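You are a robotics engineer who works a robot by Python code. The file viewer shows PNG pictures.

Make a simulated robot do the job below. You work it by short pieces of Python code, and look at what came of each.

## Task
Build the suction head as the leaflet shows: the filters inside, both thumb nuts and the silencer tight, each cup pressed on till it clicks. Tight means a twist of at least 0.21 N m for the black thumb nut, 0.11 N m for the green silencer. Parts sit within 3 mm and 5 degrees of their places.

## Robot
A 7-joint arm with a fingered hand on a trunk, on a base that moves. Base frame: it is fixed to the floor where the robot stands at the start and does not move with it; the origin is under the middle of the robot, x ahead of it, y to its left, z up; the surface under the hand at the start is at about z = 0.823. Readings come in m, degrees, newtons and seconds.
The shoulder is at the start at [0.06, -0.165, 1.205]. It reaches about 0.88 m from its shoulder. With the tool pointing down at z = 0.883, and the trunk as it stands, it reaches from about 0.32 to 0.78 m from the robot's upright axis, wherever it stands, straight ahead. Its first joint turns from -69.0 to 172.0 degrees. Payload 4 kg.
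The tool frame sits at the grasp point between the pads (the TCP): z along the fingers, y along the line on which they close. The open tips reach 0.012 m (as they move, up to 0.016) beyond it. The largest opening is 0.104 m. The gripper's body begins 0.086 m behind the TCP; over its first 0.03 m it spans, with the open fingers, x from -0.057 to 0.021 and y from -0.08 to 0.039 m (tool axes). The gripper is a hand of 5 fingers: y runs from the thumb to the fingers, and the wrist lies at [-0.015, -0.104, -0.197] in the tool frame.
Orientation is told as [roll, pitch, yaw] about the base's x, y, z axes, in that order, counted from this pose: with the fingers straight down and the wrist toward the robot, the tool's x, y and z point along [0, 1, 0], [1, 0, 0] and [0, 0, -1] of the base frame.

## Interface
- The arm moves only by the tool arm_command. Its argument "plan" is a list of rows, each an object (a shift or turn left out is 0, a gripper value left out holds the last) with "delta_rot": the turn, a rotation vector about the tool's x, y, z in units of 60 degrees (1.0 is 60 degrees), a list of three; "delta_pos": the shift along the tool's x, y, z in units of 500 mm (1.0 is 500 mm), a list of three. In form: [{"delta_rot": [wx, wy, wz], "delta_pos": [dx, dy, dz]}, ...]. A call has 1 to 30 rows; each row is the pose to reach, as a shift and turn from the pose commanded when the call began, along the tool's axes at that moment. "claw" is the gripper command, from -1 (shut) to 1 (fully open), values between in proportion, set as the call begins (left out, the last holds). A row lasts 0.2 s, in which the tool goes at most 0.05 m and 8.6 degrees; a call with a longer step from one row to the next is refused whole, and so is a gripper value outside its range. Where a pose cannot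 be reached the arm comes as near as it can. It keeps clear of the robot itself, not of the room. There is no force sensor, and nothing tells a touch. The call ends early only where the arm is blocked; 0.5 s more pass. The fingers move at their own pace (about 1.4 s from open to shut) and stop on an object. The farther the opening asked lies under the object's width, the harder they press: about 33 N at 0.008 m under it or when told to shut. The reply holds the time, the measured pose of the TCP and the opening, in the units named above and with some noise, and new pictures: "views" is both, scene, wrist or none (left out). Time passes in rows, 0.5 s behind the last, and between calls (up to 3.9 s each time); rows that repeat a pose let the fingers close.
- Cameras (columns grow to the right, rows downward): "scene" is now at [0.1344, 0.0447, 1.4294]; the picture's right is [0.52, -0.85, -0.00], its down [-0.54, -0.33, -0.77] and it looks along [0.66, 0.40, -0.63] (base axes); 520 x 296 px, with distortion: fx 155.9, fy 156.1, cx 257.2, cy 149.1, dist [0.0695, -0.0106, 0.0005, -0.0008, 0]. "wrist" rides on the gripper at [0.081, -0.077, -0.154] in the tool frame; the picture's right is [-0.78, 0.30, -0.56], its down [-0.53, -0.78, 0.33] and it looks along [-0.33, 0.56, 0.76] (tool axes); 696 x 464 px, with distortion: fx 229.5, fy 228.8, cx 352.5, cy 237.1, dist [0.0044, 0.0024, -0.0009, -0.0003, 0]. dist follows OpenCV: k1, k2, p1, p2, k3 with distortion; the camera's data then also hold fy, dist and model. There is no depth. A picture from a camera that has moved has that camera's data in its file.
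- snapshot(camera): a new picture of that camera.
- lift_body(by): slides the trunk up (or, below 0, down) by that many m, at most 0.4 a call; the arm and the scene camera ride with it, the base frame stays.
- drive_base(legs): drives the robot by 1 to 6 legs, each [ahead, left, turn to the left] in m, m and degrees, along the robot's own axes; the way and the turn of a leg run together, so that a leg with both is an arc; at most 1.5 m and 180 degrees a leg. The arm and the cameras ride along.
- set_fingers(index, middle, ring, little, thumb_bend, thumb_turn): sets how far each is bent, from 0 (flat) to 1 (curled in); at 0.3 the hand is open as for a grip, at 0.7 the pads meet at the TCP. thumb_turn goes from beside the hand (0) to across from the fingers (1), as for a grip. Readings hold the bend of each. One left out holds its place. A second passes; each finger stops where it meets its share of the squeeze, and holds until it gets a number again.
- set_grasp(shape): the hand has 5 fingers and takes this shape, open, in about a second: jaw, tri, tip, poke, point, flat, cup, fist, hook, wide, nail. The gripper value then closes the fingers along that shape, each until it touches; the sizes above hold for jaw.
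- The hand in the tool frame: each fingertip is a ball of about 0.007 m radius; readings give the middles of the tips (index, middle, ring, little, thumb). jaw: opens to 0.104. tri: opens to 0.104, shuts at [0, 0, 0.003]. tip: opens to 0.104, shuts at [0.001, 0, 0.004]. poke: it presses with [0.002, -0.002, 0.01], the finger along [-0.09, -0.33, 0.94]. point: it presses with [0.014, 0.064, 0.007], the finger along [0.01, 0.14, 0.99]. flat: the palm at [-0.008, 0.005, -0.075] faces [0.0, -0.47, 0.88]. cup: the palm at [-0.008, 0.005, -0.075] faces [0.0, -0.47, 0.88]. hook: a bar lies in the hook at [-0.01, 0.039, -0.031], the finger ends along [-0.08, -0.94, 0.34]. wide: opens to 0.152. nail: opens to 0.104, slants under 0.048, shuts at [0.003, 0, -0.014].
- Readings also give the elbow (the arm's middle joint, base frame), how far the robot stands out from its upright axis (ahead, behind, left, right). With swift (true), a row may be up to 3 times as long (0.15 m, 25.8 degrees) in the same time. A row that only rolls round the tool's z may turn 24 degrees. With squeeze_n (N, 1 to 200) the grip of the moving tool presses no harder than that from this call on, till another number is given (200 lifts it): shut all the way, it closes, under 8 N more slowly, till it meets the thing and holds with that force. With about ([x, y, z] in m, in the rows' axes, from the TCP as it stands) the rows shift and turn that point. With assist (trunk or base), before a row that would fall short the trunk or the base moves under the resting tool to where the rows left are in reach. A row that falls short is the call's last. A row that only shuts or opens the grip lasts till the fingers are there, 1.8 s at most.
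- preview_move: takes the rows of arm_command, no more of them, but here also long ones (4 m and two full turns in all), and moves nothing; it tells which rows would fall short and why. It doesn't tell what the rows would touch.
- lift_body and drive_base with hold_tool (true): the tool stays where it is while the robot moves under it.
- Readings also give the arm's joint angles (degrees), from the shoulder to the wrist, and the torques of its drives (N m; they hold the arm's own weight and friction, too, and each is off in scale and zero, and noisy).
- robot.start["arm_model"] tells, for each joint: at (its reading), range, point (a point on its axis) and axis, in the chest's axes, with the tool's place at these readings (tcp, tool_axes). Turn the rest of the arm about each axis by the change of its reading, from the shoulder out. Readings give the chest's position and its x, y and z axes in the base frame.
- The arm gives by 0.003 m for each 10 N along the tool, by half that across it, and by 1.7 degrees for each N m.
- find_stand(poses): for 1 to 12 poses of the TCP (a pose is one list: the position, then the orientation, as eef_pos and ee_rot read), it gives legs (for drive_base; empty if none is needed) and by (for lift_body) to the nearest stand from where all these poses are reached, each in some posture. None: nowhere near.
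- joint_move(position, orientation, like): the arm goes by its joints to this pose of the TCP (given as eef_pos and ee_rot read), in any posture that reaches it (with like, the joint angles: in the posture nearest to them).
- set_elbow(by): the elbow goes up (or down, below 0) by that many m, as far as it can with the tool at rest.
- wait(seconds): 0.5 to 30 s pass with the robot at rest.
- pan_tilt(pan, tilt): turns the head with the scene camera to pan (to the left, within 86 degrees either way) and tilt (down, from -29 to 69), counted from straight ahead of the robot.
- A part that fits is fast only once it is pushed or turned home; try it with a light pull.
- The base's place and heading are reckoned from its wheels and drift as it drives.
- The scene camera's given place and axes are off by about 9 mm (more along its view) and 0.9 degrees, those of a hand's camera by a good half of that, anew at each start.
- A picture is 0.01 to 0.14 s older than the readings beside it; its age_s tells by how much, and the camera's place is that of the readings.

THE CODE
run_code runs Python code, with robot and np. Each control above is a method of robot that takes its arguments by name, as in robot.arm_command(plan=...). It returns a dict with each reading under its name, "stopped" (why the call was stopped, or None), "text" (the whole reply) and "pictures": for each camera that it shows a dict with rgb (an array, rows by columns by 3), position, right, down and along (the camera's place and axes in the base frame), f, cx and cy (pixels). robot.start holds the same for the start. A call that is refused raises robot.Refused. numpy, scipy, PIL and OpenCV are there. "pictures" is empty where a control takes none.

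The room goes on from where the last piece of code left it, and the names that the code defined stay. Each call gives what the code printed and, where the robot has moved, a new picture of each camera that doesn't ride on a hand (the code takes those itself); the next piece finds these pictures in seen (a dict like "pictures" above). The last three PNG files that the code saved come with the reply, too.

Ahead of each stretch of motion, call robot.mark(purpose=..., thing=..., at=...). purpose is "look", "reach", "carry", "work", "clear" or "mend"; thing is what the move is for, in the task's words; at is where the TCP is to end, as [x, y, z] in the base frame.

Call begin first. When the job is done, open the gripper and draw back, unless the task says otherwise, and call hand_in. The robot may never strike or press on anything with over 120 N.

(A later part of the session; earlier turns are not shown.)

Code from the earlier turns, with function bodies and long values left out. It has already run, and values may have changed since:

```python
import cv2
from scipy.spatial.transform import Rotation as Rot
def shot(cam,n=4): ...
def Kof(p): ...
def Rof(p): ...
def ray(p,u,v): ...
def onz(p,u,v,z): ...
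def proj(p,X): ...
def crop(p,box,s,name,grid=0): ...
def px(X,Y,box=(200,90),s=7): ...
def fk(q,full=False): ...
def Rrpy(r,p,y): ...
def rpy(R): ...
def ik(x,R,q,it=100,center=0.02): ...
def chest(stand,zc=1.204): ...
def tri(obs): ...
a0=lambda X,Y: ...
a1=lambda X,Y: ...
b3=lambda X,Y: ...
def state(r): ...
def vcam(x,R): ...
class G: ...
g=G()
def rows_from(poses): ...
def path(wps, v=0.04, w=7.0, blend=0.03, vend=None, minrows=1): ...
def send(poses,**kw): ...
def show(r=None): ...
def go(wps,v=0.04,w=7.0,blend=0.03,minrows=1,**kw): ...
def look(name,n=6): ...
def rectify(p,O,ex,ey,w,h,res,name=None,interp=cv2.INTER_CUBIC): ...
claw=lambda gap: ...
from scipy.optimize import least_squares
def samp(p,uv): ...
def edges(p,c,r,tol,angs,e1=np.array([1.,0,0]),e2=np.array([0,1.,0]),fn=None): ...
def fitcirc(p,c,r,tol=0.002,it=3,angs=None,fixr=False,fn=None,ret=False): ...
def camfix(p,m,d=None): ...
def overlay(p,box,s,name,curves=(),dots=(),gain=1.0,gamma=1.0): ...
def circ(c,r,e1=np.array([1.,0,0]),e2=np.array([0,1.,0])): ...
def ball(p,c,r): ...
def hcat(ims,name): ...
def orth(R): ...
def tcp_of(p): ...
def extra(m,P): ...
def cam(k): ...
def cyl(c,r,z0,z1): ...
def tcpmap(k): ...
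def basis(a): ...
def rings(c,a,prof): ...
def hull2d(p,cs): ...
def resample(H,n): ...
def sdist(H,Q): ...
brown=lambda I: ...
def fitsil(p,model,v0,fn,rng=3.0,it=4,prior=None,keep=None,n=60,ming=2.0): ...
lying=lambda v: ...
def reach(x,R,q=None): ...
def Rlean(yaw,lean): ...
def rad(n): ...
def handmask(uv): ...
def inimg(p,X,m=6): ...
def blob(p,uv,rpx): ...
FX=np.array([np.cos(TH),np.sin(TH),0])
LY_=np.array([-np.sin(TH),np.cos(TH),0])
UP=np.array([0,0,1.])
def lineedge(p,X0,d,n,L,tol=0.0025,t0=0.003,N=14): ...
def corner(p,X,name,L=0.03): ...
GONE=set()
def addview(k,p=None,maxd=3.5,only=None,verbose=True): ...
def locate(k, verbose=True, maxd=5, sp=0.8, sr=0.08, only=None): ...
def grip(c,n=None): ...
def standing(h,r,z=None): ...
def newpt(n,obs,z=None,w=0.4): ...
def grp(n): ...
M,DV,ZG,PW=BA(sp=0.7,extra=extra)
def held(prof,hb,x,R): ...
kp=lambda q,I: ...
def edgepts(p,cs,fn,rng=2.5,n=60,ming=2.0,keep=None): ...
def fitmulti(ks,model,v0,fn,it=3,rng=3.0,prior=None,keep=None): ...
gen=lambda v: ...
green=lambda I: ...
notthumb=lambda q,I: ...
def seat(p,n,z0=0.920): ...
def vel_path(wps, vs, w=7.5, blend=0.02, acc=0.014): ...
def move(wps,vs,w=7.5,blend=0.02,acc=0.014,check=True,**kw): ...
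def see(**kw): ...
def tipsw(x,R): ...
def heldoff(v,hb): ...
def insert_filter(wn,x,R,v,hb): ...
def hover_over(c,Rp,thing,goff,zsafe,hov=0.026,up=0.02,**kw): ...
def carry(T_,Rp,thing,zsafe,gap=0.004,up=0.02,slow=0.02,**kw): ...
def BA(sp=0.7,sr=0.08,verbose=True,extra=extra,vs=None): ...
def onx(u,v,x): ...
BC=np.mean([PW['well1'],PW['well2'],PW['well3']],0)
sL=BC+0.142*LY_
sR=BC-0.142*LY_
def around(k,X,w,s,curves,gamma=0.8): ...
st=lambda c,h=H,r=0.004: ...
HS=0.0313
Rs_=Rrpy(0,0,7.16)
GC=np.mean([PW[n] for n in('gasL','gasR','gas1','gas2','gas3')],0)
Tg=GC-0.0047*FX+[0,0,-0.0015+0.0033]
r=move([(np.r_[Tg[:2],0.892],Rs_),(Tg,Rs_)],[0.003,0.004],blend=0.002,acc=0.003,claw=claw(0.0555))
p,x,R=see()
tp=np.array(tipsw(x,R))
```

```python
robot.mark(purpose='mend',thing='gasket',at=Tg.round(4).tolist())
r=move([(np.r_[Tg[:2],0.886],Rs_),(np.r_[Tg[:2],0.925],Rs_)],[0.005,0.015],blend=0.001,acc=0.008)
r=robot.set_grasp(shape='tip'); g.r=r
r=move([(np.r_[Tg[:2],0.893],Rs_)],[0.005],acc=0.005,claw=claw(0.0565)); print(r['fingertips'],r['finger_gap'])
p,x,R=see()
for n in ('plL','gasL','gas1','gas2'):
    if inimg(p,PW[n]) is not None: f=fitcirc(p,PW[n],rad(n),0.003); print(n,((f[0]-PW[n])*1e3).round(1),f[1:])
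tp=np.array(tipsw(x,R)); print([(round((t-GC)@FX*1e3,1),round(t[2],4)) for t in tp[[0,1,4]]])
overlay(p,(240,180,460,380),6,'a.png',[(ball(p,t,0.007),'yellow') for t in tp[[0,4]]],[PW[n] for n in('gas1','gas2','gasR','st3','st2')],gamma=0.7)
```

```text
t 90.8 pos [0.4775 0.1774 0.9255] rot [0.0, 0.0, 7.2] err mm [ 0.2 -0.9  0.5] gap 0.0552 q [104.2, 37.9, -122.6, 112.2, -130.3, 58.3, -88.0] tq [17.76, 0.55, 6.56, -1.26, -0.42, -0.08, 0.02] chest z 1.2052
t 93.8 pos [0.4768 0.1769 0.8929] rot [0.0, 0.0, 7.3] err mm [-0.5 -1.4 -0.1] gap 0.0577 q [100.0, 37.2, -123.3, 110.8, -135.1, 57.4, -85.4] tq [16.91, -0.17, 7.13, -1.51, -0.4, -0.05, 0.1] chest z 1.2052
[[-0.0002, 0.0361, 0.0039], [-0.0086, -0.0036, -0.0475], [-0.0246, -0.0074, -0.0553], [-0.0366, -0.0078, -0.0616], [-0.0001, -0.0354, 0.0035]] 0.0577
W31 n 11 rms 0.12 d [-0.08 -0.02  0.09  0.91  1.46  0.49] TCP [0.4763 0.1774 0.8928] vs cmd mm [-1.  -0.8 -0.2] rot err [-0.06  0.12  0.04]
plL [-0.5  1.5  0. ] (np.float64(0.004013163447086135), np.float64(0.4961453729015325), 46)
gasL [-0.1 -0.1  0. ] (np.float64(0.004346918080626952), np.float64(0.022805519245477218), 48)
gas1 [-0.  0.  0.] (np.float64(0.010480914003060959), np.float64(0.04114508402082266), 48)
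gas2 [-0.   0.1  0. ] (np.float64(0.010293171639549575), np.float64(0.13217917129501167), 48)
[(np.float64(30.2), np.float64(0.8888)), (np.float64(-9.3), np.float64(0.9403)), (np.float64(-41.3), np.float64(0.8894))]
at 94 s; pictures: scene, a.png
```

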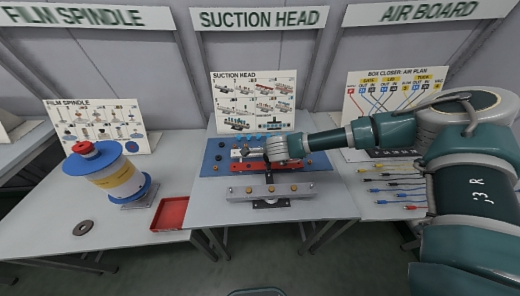

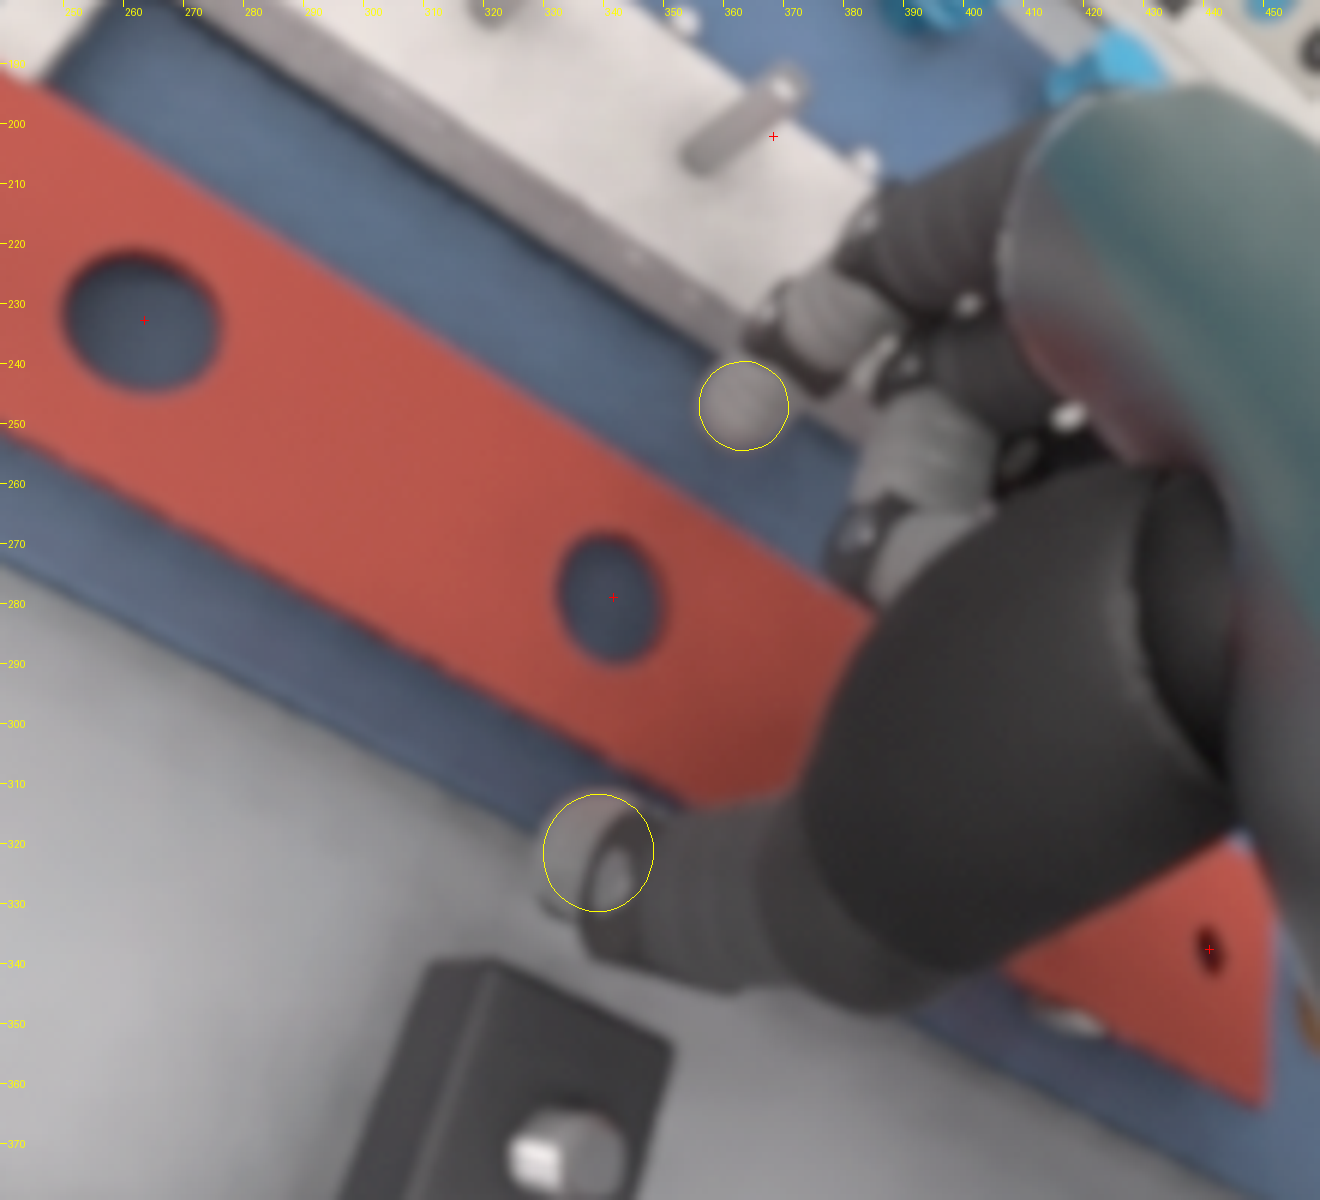

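```python
for n in PW:
    if grp(n) in('pl','st'): GONE.add(n)
for k in('W29','W30','W31'):
    x_,R_=locate(k); p_=cam(k); out=[]
    for lat in(0.03,0.06,0.09,0.12):
        X0=GC+lat*LY_+0.047*FX; X0[2]=ZG['pl']
        rr=np.linspace(-0.012,0.016,113); I=samp(p_,proj(p_,X0+rr[:,None]*FX)).sum(1); j=np.argmax(np.gradient(I)); out.append(round(47+rr[j]*1e3,1))
    print(k,'plate near edge',out)
def wrench(r1,r0):
    q=np.array(r1['joint angles']); xx,RR,P,A=fk(q,True); dt=np.array(r1['joint torques'])-np.array(r0['joint torques'])
    J=np.vstack([np.cross(A,xx-P).T,A.T]); return np.linalg.lstsq(J.T,-dt,rcond=None)[0].round(2)
print([ (r['time'],r['fingertips'][1]) for r in g.log[-4:]])
print(wrench(g.log[-3],g.log[-4]),wrench(g.log[-3],g.log[-1]))
overlay(cam('W30'),(0,0,696,464),3,'b.png',[],[PW[n] for n in PW if grp(n) in('pl','st','gas') and inimg(cam('W30'),PW[n]) is not None])
S=shot('scene',8); crop(S,(220,110,320,210),12,'a.png',10)
```

```text
W29 n 13 rms 0.13 d [ 0.   -0.03 -0.06  0.38  1.53  1.16] TCP [0.4755 0.1787 0.8975] vs cmd mm [-1.8  0.4  4.5] rot err [-0.08  0.32  0.1 ]
W29 plate near edge [np.float64(41.8), np.float64(41.8), np.float64(41.8), np.float64(41.8)]
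W30 n 15 rms 0.16 d [ 0.02 -0.03 -0.08  0.47 -0.15  1.22] TCP [0.4787 0.1781 0.8778] vs cmd mm [  1.4  -0.2 -15.2] rot err [-0.01 -1.27 -0.02]
W30 plate near edge [np.float64(45.8), np.float64(35.0), np.float64(44.0), np.float64(44.5)]
W31 n 11 rms 0.12 d [-0.08 -0.02  0.09  0.91  1.46  0.49] TCP [0.4763 0.1774 0.8928] vs cmd mm [-1.  -0.8 -0.2] rot err [-0.06  0.12  0.04]
W31 plate near edge [np.float64(52.2), np.float64(41.0), np.float64(40.2), np.float64(39.8)]
[(85.3, [-0.0092, 0.0368, 0.0042]), (87.6, [-0.0097, 0.0323, 0.0028]), (90.8, [-0.009, 0.0353, 0.0049]), (93.8, [-0.0086, -0.0036, -0.0475])]
[-1.4  -1.84 13.25  0.35  0.16  0.35] [-0.14  1.19 11.68 -0.03  0.17 -0.13]
at 94 s; pictures: a.png
```

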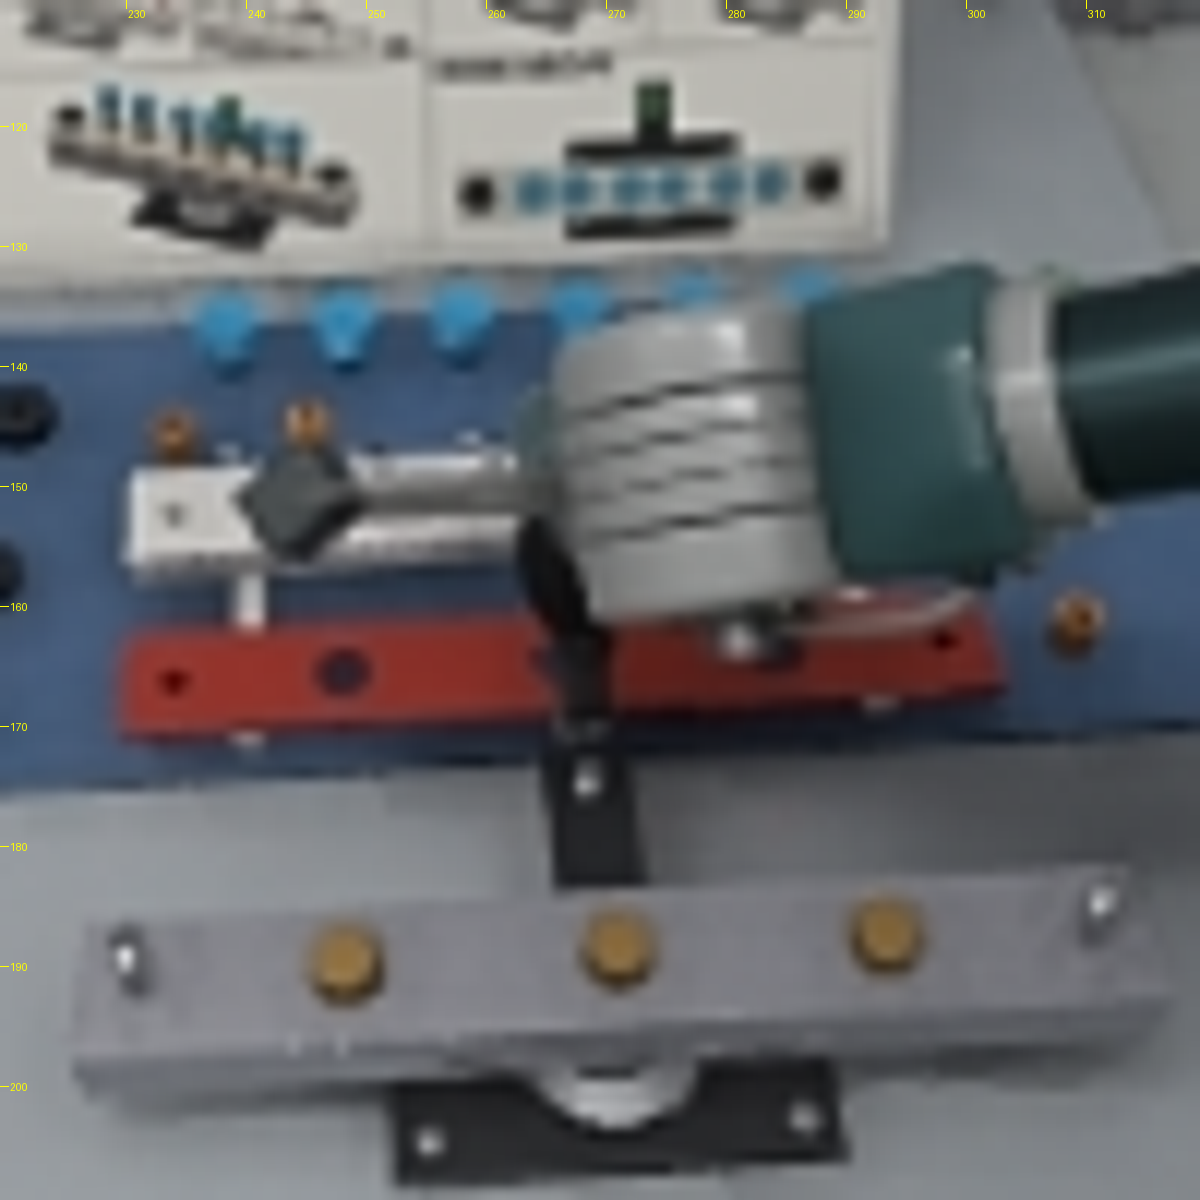

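View /workdir/runs/start0/b.png

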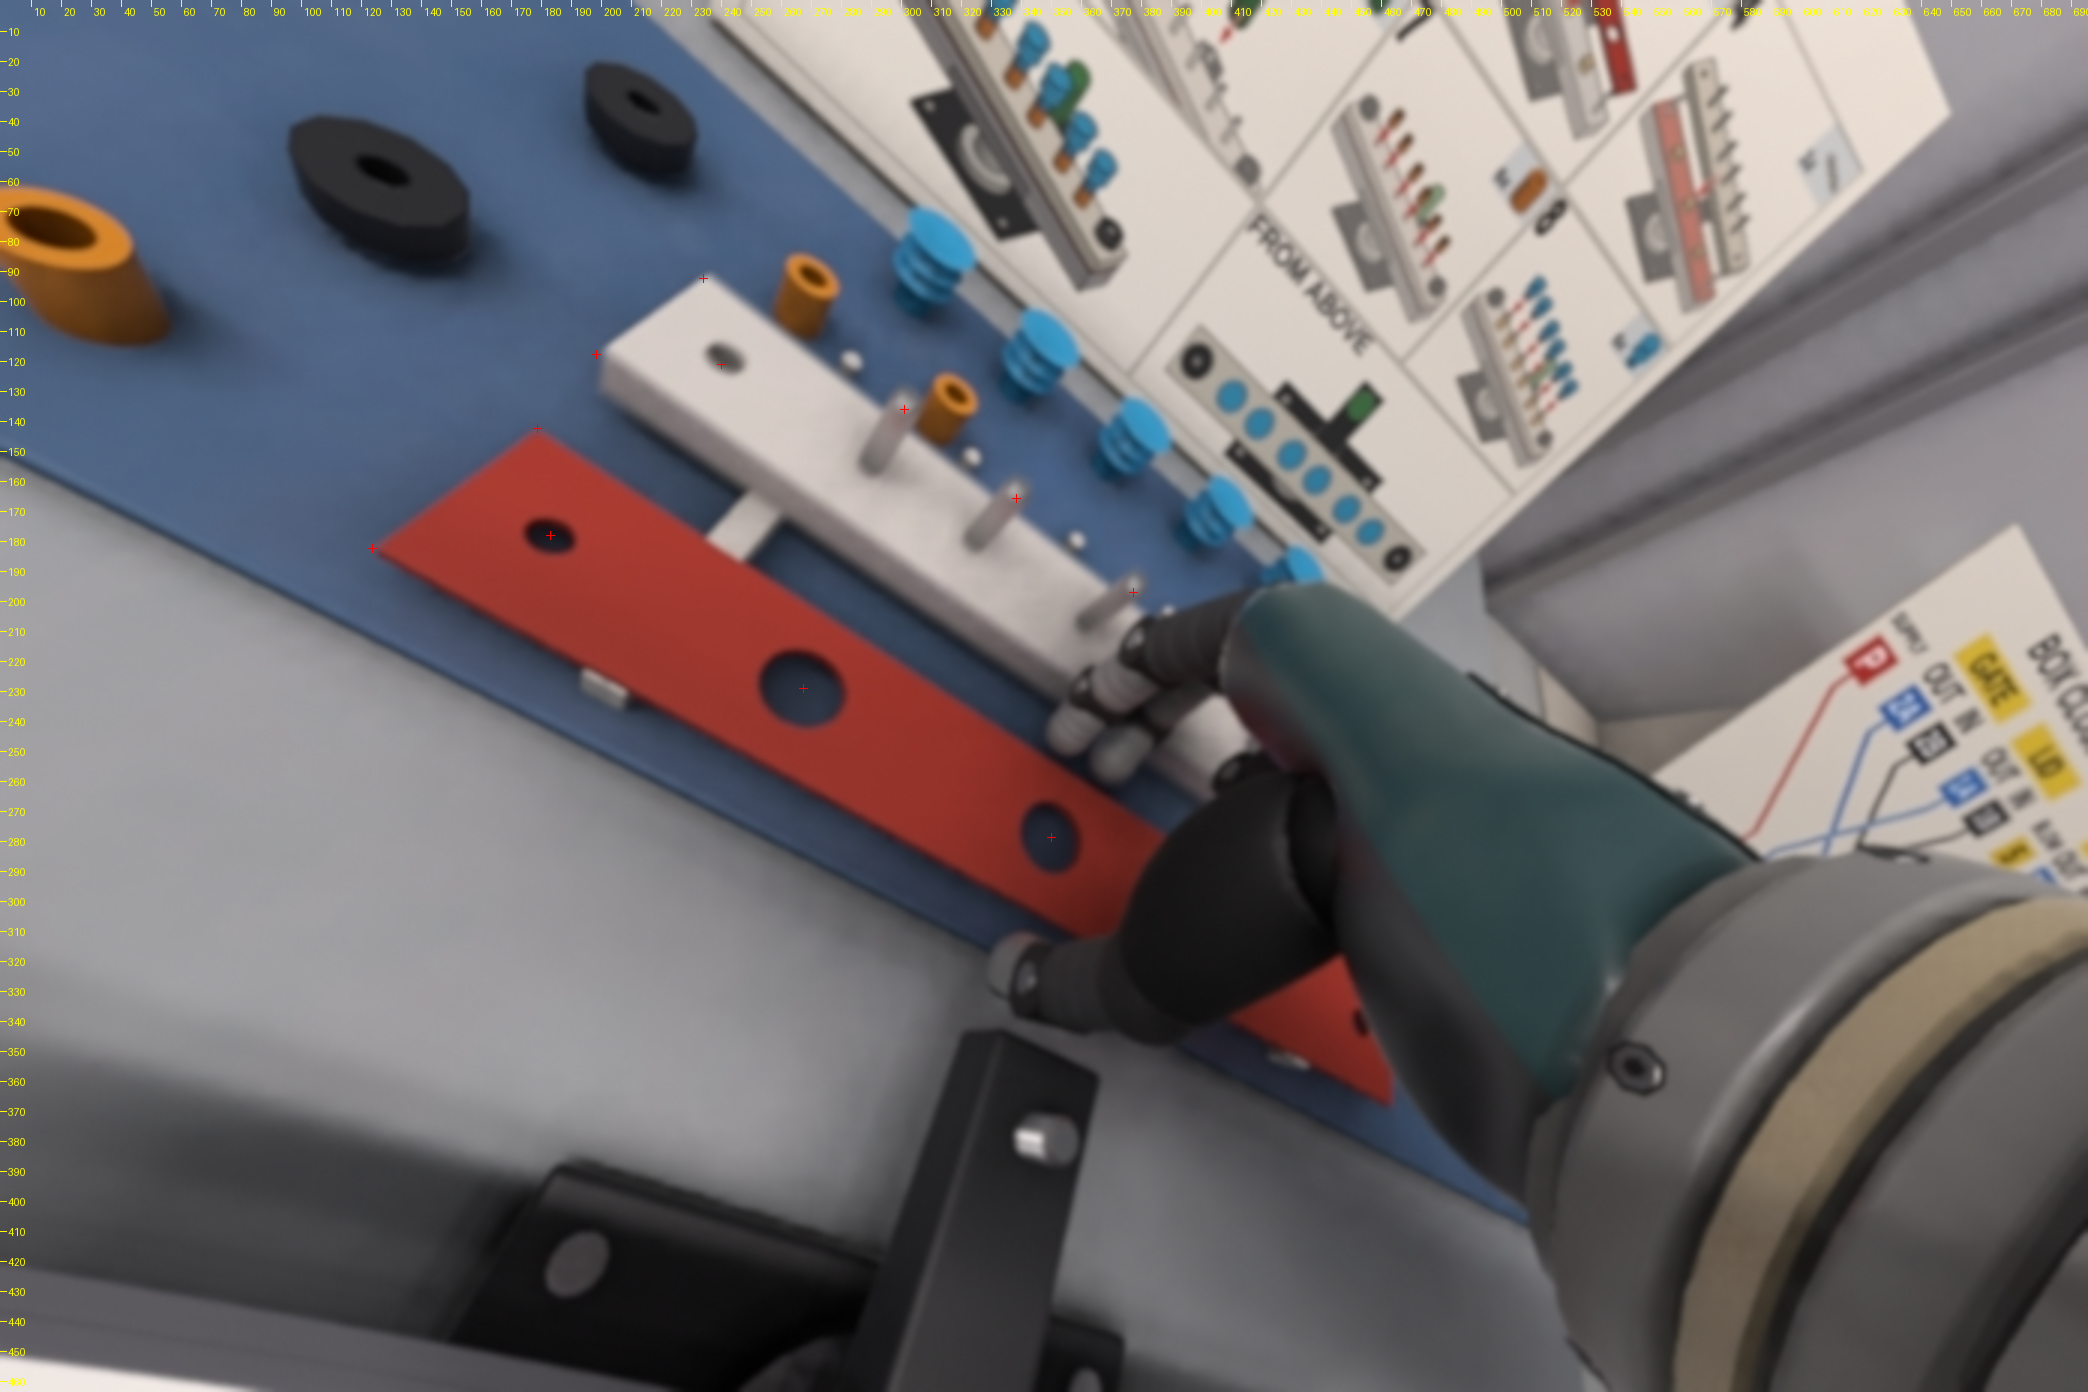

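```python
x,R=tcpmap('W31'); g.x=x.copy()
Tg=GC-0.001*FX+[0,0,-0.0015+0.0035]
robot.mark(purpose='reach',thing='gasket',at=Tg.round(4).tolist())
r=move([(np.r_[Tg[:2],0.886],Rs_),(Tg,Rs_)],[0.004,0.004],blend=0.002,acc=0.003); print(r['fingertips'],r['finger_gap'])
p,x,R=see()
tp=np.array(tipsw(x,R)); print([(round((t-GC)@FX*1e3,1),round((t-GC)@LY_*1e3,1),round(t[2],4)) for t in tp[[0,1,4]]])
print('middle DIP',onx(380.5,241,-0.009),'index DIP',onx(366,232,0.0102))
overlay(p,(240,180,460,380),5,'a.png',[(ball(p,t,0.007),'yellow') for t in tp[[0,4]]],[PW[n] for n in('gas1','gas2','gasR')],gamma=0.7)
```

```text
t 95.7 pos [0.484  0.1786 0.8704] rot [0.0, 0.0, 7.2] err mm [ 3.  -0.1 -0.9] gap 0.0577 q [97.9, 35.7, -124.5, 108.1, -137.2, 55.6, -84.0] tq [17.65, 0.26, 6.44, -1.14, -0.47, -0.07, 0.08] chest z 1.2047
[[-0.0002, 0.0361, 0.0039], [-0.0086, -0.0036, -0.0475], [-0.0246, -0.0074, -0.0553], [-0.0366, -0.0078, -0.0616], [-0.0001, -0.0354, 0.0035]] 0.0577
W32 n 10 rms 0.14 d [-0.03 -0.   -0.01  0.42  0.27  0.87] TCP [0.4828 0.1795 0.8715] vs cmd mm [1.8 0.7 0.2] rot err [-0.04  0.07  0.01]
[(np.float64(37.0), np.float64(0.3), np.float64(0.8676)), (np.float64(-2.7), np.float64(-8.1), np.float64(0.919)), (np.float64(-34.5), np.float64(0.4), np.float64(0.8681))]
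middle DIP [-0.009   0.0444 -0.008 ] index DIP [ 0.0102  0.0402 -0.0115]
at 96 s; pictures: scene, a.png
```

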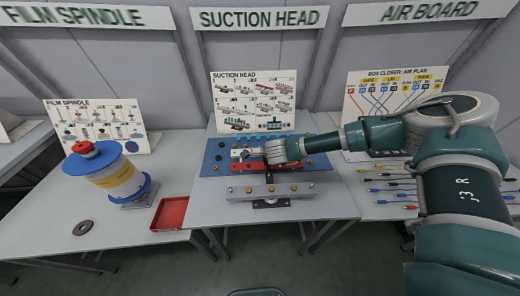

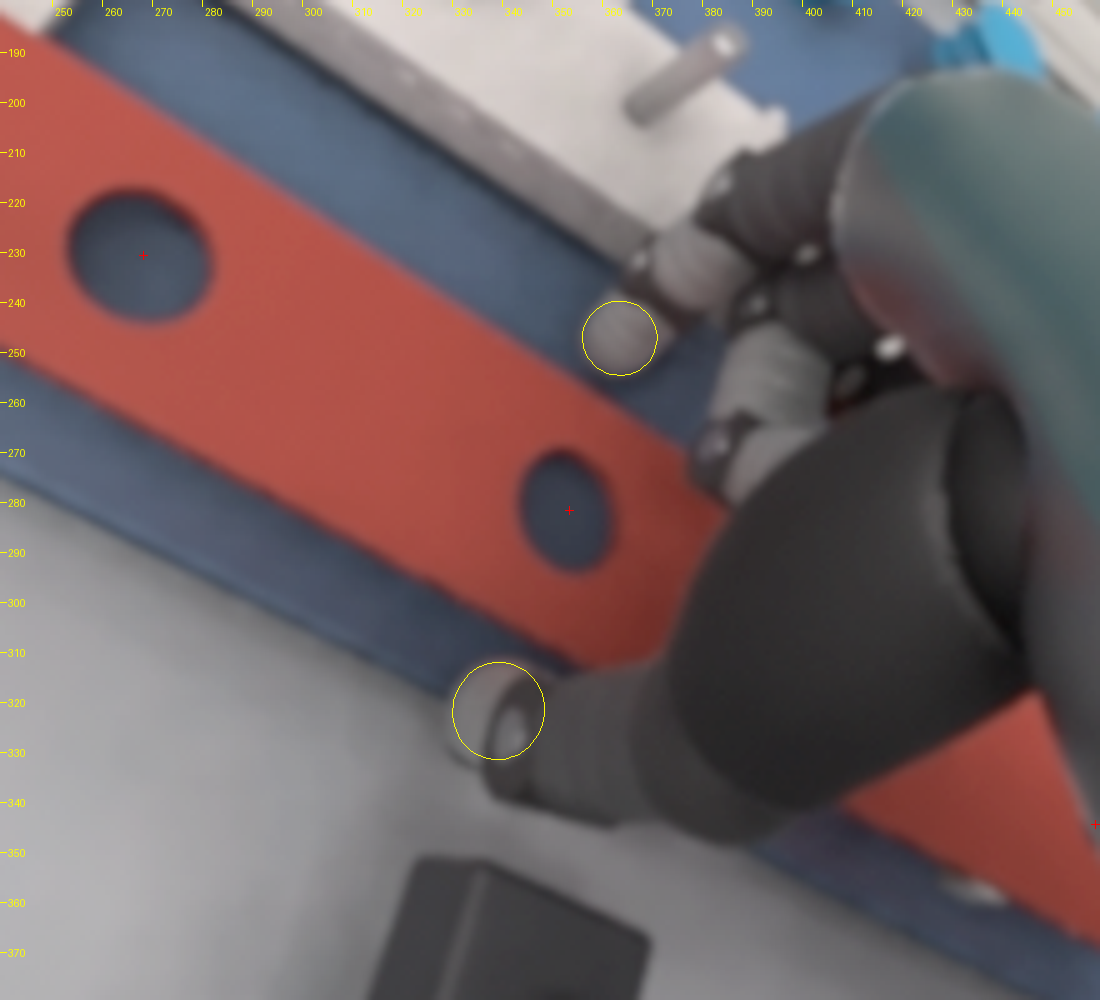

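```python
for n in PW:
    if grp(n)=='gas': GONE.add(n)
r=grip(-1,14)
assert 0.036<r['finger_gap']<0.046
p,x,R=see()
# model of a strip: frame at the middle of its top face, X ahead, Y left
def strip_obs(p,c,Rm,holes,w=0.022,L=0.160,lats=None,tol=0.003):
    O=[]
    for (y,rr) in holes:
        cc=c+Rm@np.array([0,y,0]); uv=proj(p,cc)[0]
        if not(5<uv[0]<690 and 5<uv[1]<458): continue
        E=edges(p,cc,rr,tol,np.radians(np.arange(0,360,10)),Rm[:,0],Rm[:,1])
        if len(E)>24: O.append(('h',y,proj(p,E[:,:3])))
    for sgn in(1,-1):
        for y in (lats if lats is not None else np.r_[np.arange(0.03,0.156,0.008)]):
            X0=c+Rm@np.array([sgn*w,y,0]); rr=np.linspace(-tol,tol,31); uv=proj(p,X0+rr[:,None]*Rm[:,0]); Gd=np.linalg.norm(np.gradient(samp(p,uv),axis=0),axis=1); k=np.argmax(Gd)
            if 0<k<30 and 2<uv[k,0]<693 and 2<uv[k,1]<461:
                a,b,c_=Gd[k-1:k+2]; O.append(('e',sgn,proj(p,X0+(rr[k]+0.5*(a-c_)/(a-2*b+c_-1e-9)*(rr[1]-rr[0]))*Rm[:,0])))
    return O
def onplane(p,uv,c,Rm):
    xy=cv2.undistortPoints(np.array(uv,float).reshape(-1,1,2),Kof(p),np.array(p['dist']))[:,0]; D=np.c_[xy,np.ones(len(xy))]@Rof(p).T
    t=((c-p['position'])@Rm[:,2])/(D@Rm[:,2]); return (p['position']+t[:,None]*D-c)@Rm
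def fitstrip(p,c0,R0,holes,prior=(3,3,0.6,2,2,3),edges_=(1,),it=3,lats=None,tol=0.0035,verbose=True):
    v=np.zeros(6); pose=lambda v:(c0+v[:3]*1e-3,Rot.from_rotvec(np.radians(v[3:])).as_matrix()@R0)
    for k in range(it):
        O=strip_obs(p,*pose(v),holes,lats=lats,tol=tol); tol=max(0.002,tol*0.7)
        def f(v,parts=False):
            c,Rm=pose(v); out=[]
            for kind,a,uv in O:
                Y=onplane(p,uv,c,Rm)
                if kind=='h':
                    d=np.hypot(Y[:,0],Y[:,1]-a); out.append((d-np.median(d))*1e3/0.15*0.5)
                elif a in edges_: out.append((Y[:,0]-a*0.0221)*1e3/0.15*0.5)
            return np.concatenate(out+[v/np.array(prior)])
        s=least_squares(f,v,loss='cauchy',f_scale=1.0); v=s.x
    if verbose: print('strip fit',v.round(2),'sd',np.sqrt(np.diag(np.linalg.inv(s.jac.T@s.jac))).round(2),'med',np.median(np.abs(s.fun)).round(2),[(o[1],len(o[2])) for o in O if o[0]=='h'])
    return pose(v)
RST=np.stack([FX,LY_,UP],1)
GH=[(0.142,0.0046),(0.08,0.0107),(0.0,0.0107)]
def stripcurves(c,Rm,holes):
    return [c+np.array([[.022,.16,0],[-.022,.16,0],[-.022,-.16,0],[.022,-.16,0],[.022,.16,0]])@Rm.T]+[circ(c+Rm@np.array([0,y,0]),rr,Rm[:,0],Rm[:,1]) for y,rr in holes]
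c,Rm=fitstrip(p,GC,RST,GH); gct=R.T@(c-x); gRt=R.T@Rm; print(gct)
overlay(p,(130,130,470,380),4,'a.png',stripcurves(c,Rm,GH),gamma=0.8)
```

```text
grip t 97.2 gap 0.0386 tips [-0.0001, 0.0256, 0.0046] [-0.0096, -0.0026, -0.0505] [0.0001, -0.0282, 0.0031] tq [17.7, 0.66, 6.55, -0.75, -0.43, -0.04, 0.08]
W33 n 5 rms 0.07 d [-0.02 -0.04  0.03  0.28  0.03  0.31] TCP [0.4827 0.1791 0.8708] vs cmd mm [ 1.7  0.4 -0.5] rot err [-0.05  0.03  0.03]
strip fit [-0.7  -0.48 -0.03  0.21 -0.84  0.25] sd [0.1  0.05 0.18 0.14 0.41 0.07] med 0.22 [(0.142, 36), (0.08, 36), (0.0, 36)]
[-0.0006 -0.0015  0.0016]
at 97 s; pictures: scene, a.png
```

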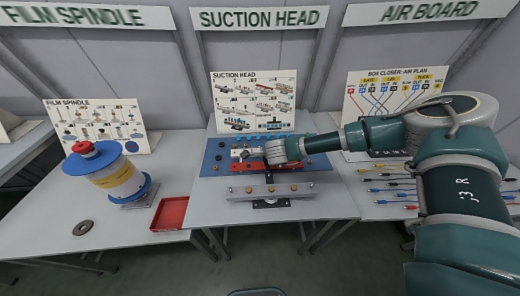

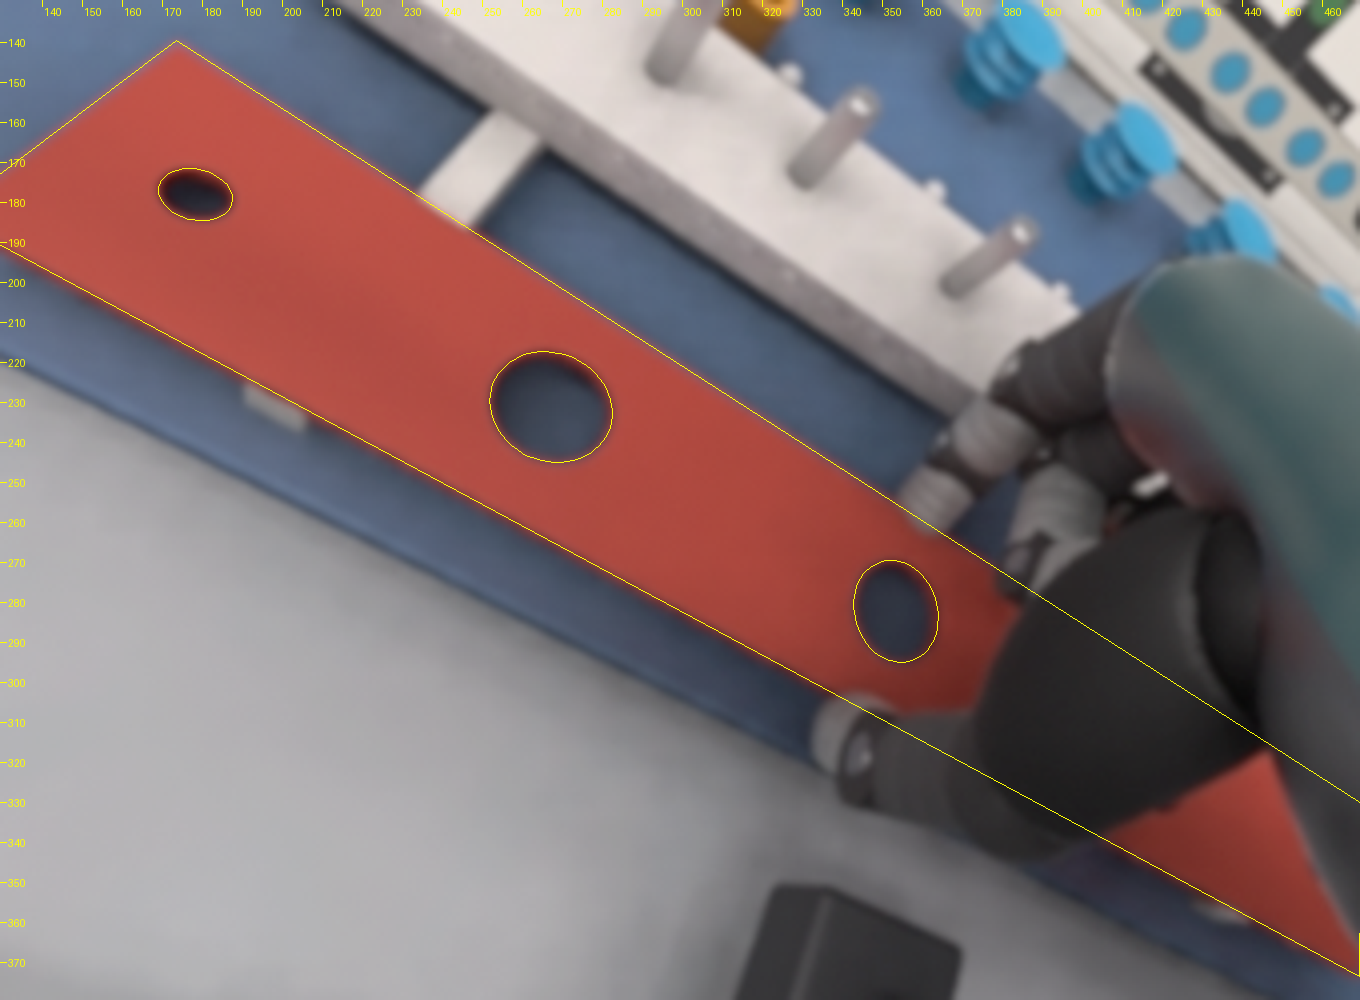

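```python
g.x=x.copy()
Ctop=lambda gap,th: BC+[0,0,HS+gap+th]
T_=Ctop(0,0.003)-Rs_@gct
r=carry(T_,Rs_,'gasket',0.985,gap=0.009,slow=0.012); print(r['fingertips'][0],r['fingertips'][4])
p,x,R=see()
c,Rm=fitstrip(p,x+R@gct,R@gRt,GH,tol=0.005)
def report(c,Rm,th):
    for s_,S_ in((1,sL),(-1,sR)):
        d=c+Rm@np.array([0,s_*0.142,-th])-(S_+[0,0,HS]); print('hole-stud top', 'L' if s_>0 else 'R',(RST.T@d*1e3).round(2))
    print('tilt',np.degrees(Rot.from_matrix(RST.T@Rm).as_rotvec()).round(2))
report(c,Rm,0.003)
bodyc=[(a,'cyan') for a in stripcurves(BC,RST,[])]+[(circ(sL+[0,0,HS],0.004),'cyan'),(circ(sR+[0,0,HS],0.004),'cyan')]
overlay(p,(100,100,500,420),4,'a.png',stripcurves(c,Rm,GH)+bodyc,gamma=0.8)
```

```text
t 100.5 pos [0.3405 0.1621 0.9576] rot [0.0, 0.0, 7.2] err mm [-1.   0.4  0.6] gap 0.0383 q [110.3, 43.3, -123.6, 140.0, -134.1, 73.7, -72.7] tq [13.02, 0.06, 5.16, -0.63, -0.54, 0.02, 0.05] chest z 1.2047
[-0.0001, 0.0256, 0.0046] [0.0001, -0.0282, 0.0031]
W34 n 6 rms 0.11 d [ 0.02  0.02 -0.02 -0.42 -0.17  0.06] TCP [0.3405 0.1625 0.9565] vs cmd mm [-1.1  0.8 -0.5] rot err [-0.08  0.03  0.02]
strip fit [ 0.25 -0.17 -1.46  0.19 -0.49 -0.42] sd [0.17 0.07 0.21 0.18 0.48 0.11] med 0.53 [(0.142, 36), (0.08, 36), (0.0, 36)]
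hole-stud top L [-0.22  0.76  7.5 ]
hole-stud top R [-1.11  0.76  6.55]
tilt [ 0.19 -1.36 -0.18]
at 101 s; pictures: scene, a.png
```

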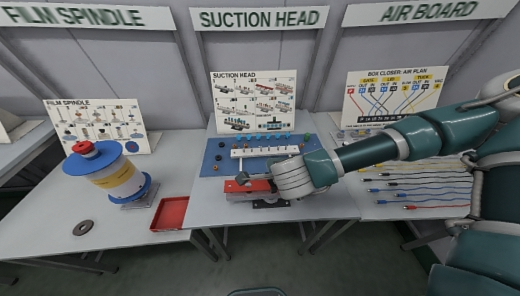

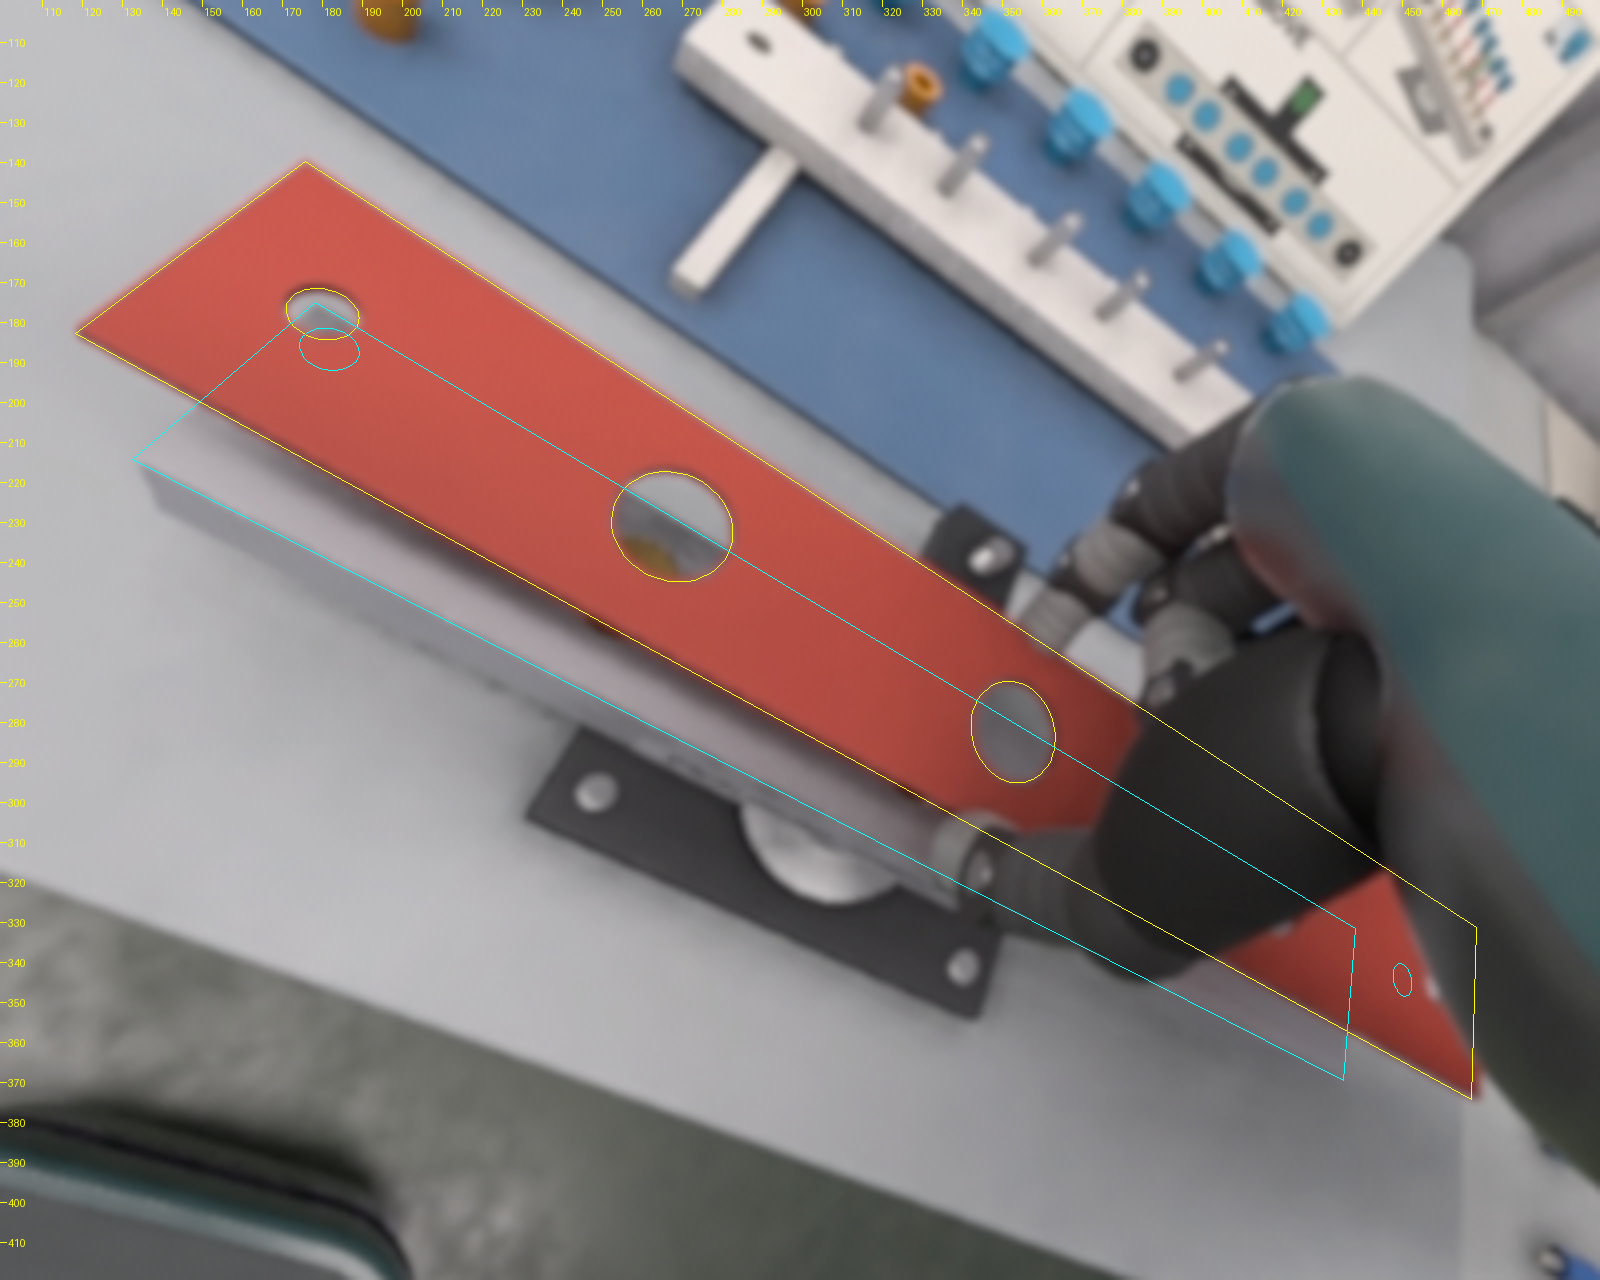

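```python
red=lambda I:I[...,0]-I[...,1]
def hm2(uv):
    u,v=uv[...,0],uv[...,1]
    poly=np.array([(350,256),(365,236),(385,208),(420,190),(696,190),(696,464),(500,420),(470,372),(456,352),(443,321),(403,342),(385,348),(360,340),(335,333),(330,303),(350,299),(370,300),(376,280),(374,268),(360,268)],np.float32)
    return np.array([cv2.pointPolygonTest(poly,(float(a),float(b)),False)>=0 for a,b in zip(u.ravel(),v.ravel())]).reshape(u.shape)
def strip_pts(holes,w=0.022,L=0.160):
    P=[];N=[];T=[]
    for y in np.arange(-0.156,0.157,0.005):
        for s in(1,-1): P.append((s*w,y,0)); N.append((s,0,0)); T.append(0)
    for xx in np.arange(-0.019,0.0191,0.002):
        for s in(1,-1): P.append((xx,s*L,0)); N.append((0,s,0)); T.append(0)
    for i,(y,rr) in enumerate(holes):
        for a in np.radians(np.arange(0,360,15)): P.append((rr*np.cos(a),y+rr*np.sin(a),0)); N.append((-np.cos(a),-np.sin(a),0)); T.append(i+1)
    return np.array(P),np.array(N,float),np.array(T)
def fitstrip2(p,c0,R0,holes,fn,side,prior=(3,3,0.4,2,2,3),tol=0.003,it=3,verbose=True,mask=None,ming=6,absg=False):
    P,N,T=strip_pts(holes); nh=len(holes); v=np.zeros(7+nh); pose=lambda v:(c0+v[:3]*1e-3,Rot.from_rotvec(np.radians(v[3:6])).as_matrix()@R0)
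    for k in range(it):
        c,Rm=pose(v); cp=Rm.T@(p['position']-c); vis=((cp-P)*N).sum(1)>0; PP=P.copy(); PP[vis,2]=-side
        rr=np.linspace(-tol,tol,31); uv=proj(p,((PP[:,None]+rr[None,:,None]*N[:,None]).reshape(-1,3))@Rm.T+c).reshape(len(P),31,2)
        ok=~hm2(uv[:,[8,15,22]]).any(1)&(uv[...,0].min(1)>1)&(uv[...,1].min(1)>1)&(uv[...,1].max(1)<462)
        if mask is not None: ok&=mask(PP,uv[:,15])
        I=samp(p,uv.reshape(-1,2)).reshape(len(P),31,3); Gd=-np.gradient(fn(I),axis=1)/np.linalg.norm(uv[:,1]-uv[:,0],axis=1)[:,None]; ii=[];U=[]
        if absg: Gd=np.abs(Gd)
        for i in np.where(ok)[0]:
            j=np.argmax(Gd[i])
            if 0<j<30 and Gd[i,j]>ming:
                a,b,d=Gd[i,j-1:j+2]; t=j+0.5*(a-d)/(a-2*b+d-1e-9); ii.append(i); U.append([np.interp(t,np.arange(31),uv[i,:,0]),np.interp(t,np.arange(31),uv[i,:,1])])
        ii=np.array(ii); U=np.array(U); Tn=np.cross([0,0,1.],N[ii])
        def f(v):
            c,Rm=pose(v); X=PP[ii]+N[ii]*(np.r_[0,v[7:]][T[ii]]*1e-3)[:,None]; a=proj(p,X@Rm.T+c); t=proj(p,(X+Tn*1e-4)@Rm.T+c)-a; o=proj(p,(X+N[ii]*1e-4)@Rm.T+c)-a
            n2=np.c_[t[:,1],-t[:,0]]; n2/=np.linalg.norm(n2,axis=1)[:,None]; n2*=np.sign((n2*o).sum(1))[:,None]
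            return np.r_[(((U-a)*n2).sum(1)-v[6])/0.4,v[:6]/np.array(prior),v[6]/0.3,v[7:]/0.3]
        s=least_squares(f,v,loss='cauchy',f_scale=1.0); v=s.x; tol=max(0.002,tol*0.7)
    if verbose: print('strip',v.round(2),'sd',np.sqrt(np.diag(np.linalg.inv(s.jac.T@s.jac)))[:6].round(2),'med px',(np.median(np.abs(s.fun[:len(ii)]))*0.4).round(2),'n',len(ii),'right',int((P[ii,1]<-0.02).sum()))
    return pose(v)
GH=[(0.142,0.0047),(0.08,0.0109),(0.0,0.0109)]
for k in('W31','W32','W33'): c33,R33=fitstrip2(cam(k),GC,RST,GH,red,0.0014,prior=(3,3,2,2,2,3))
x33,Rt33=tcpmap('W33'); gct=Rt33.T@(c33-x33); gRt=Rt33.T@R33; print(gct)
c,Rm=fitstrip2(p,x+R@gct,R@gRt,GH,red,0.0014,prior=(3,3,2,2,2,3)); report(c,Rm,0.003)
overlay(p,(100,100,500,420),4,'a.png',stripcurves(c,Rm,GH)+bodyc,gamma=0.8)
```

```text
strip [ 0.12 -0.11 -0.27 -0.08 -0.03 -0.05  0.31  0.2   0.19  0.32] sd [0.12 0.07 0.19 0.07 0.45 0.04] med px 0.08 n 183 right 27
strip [ 0.16 -0.07 -0.2  -0.08 -0.22 -0.05  0.27  0.18  0.19  0.32] sd [0.15 0.08 0.3  0.16 0.41 0.07] med px 0.12 n 167 right 17
strip [-0.75 -0.55  0.05  0.11 -0.41  0.22  0.24  0.18  0.2   0.33] sd [0.13 0.08 0.26 0.15 0.4  0.06] med px 0.1 n 168 right 18
[-0.0006 -0.0015  0.0015]
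strip [ 0.38  0.01 -0.27 -0.07  0.1  -0.4  -0.02 -0.01  0.12  0.21] sd [0.15 0.09 0.3  0.17 0.39 0.07] med px 0.16 n 168 right 18
hole-stud top L [-0.14  0.86  8.2 ]
hole-stud top R [-1.09  0.86  8.38]
tilt [-0.04 -0.31 -0.19]
at 101 s; pictures: a.png
```

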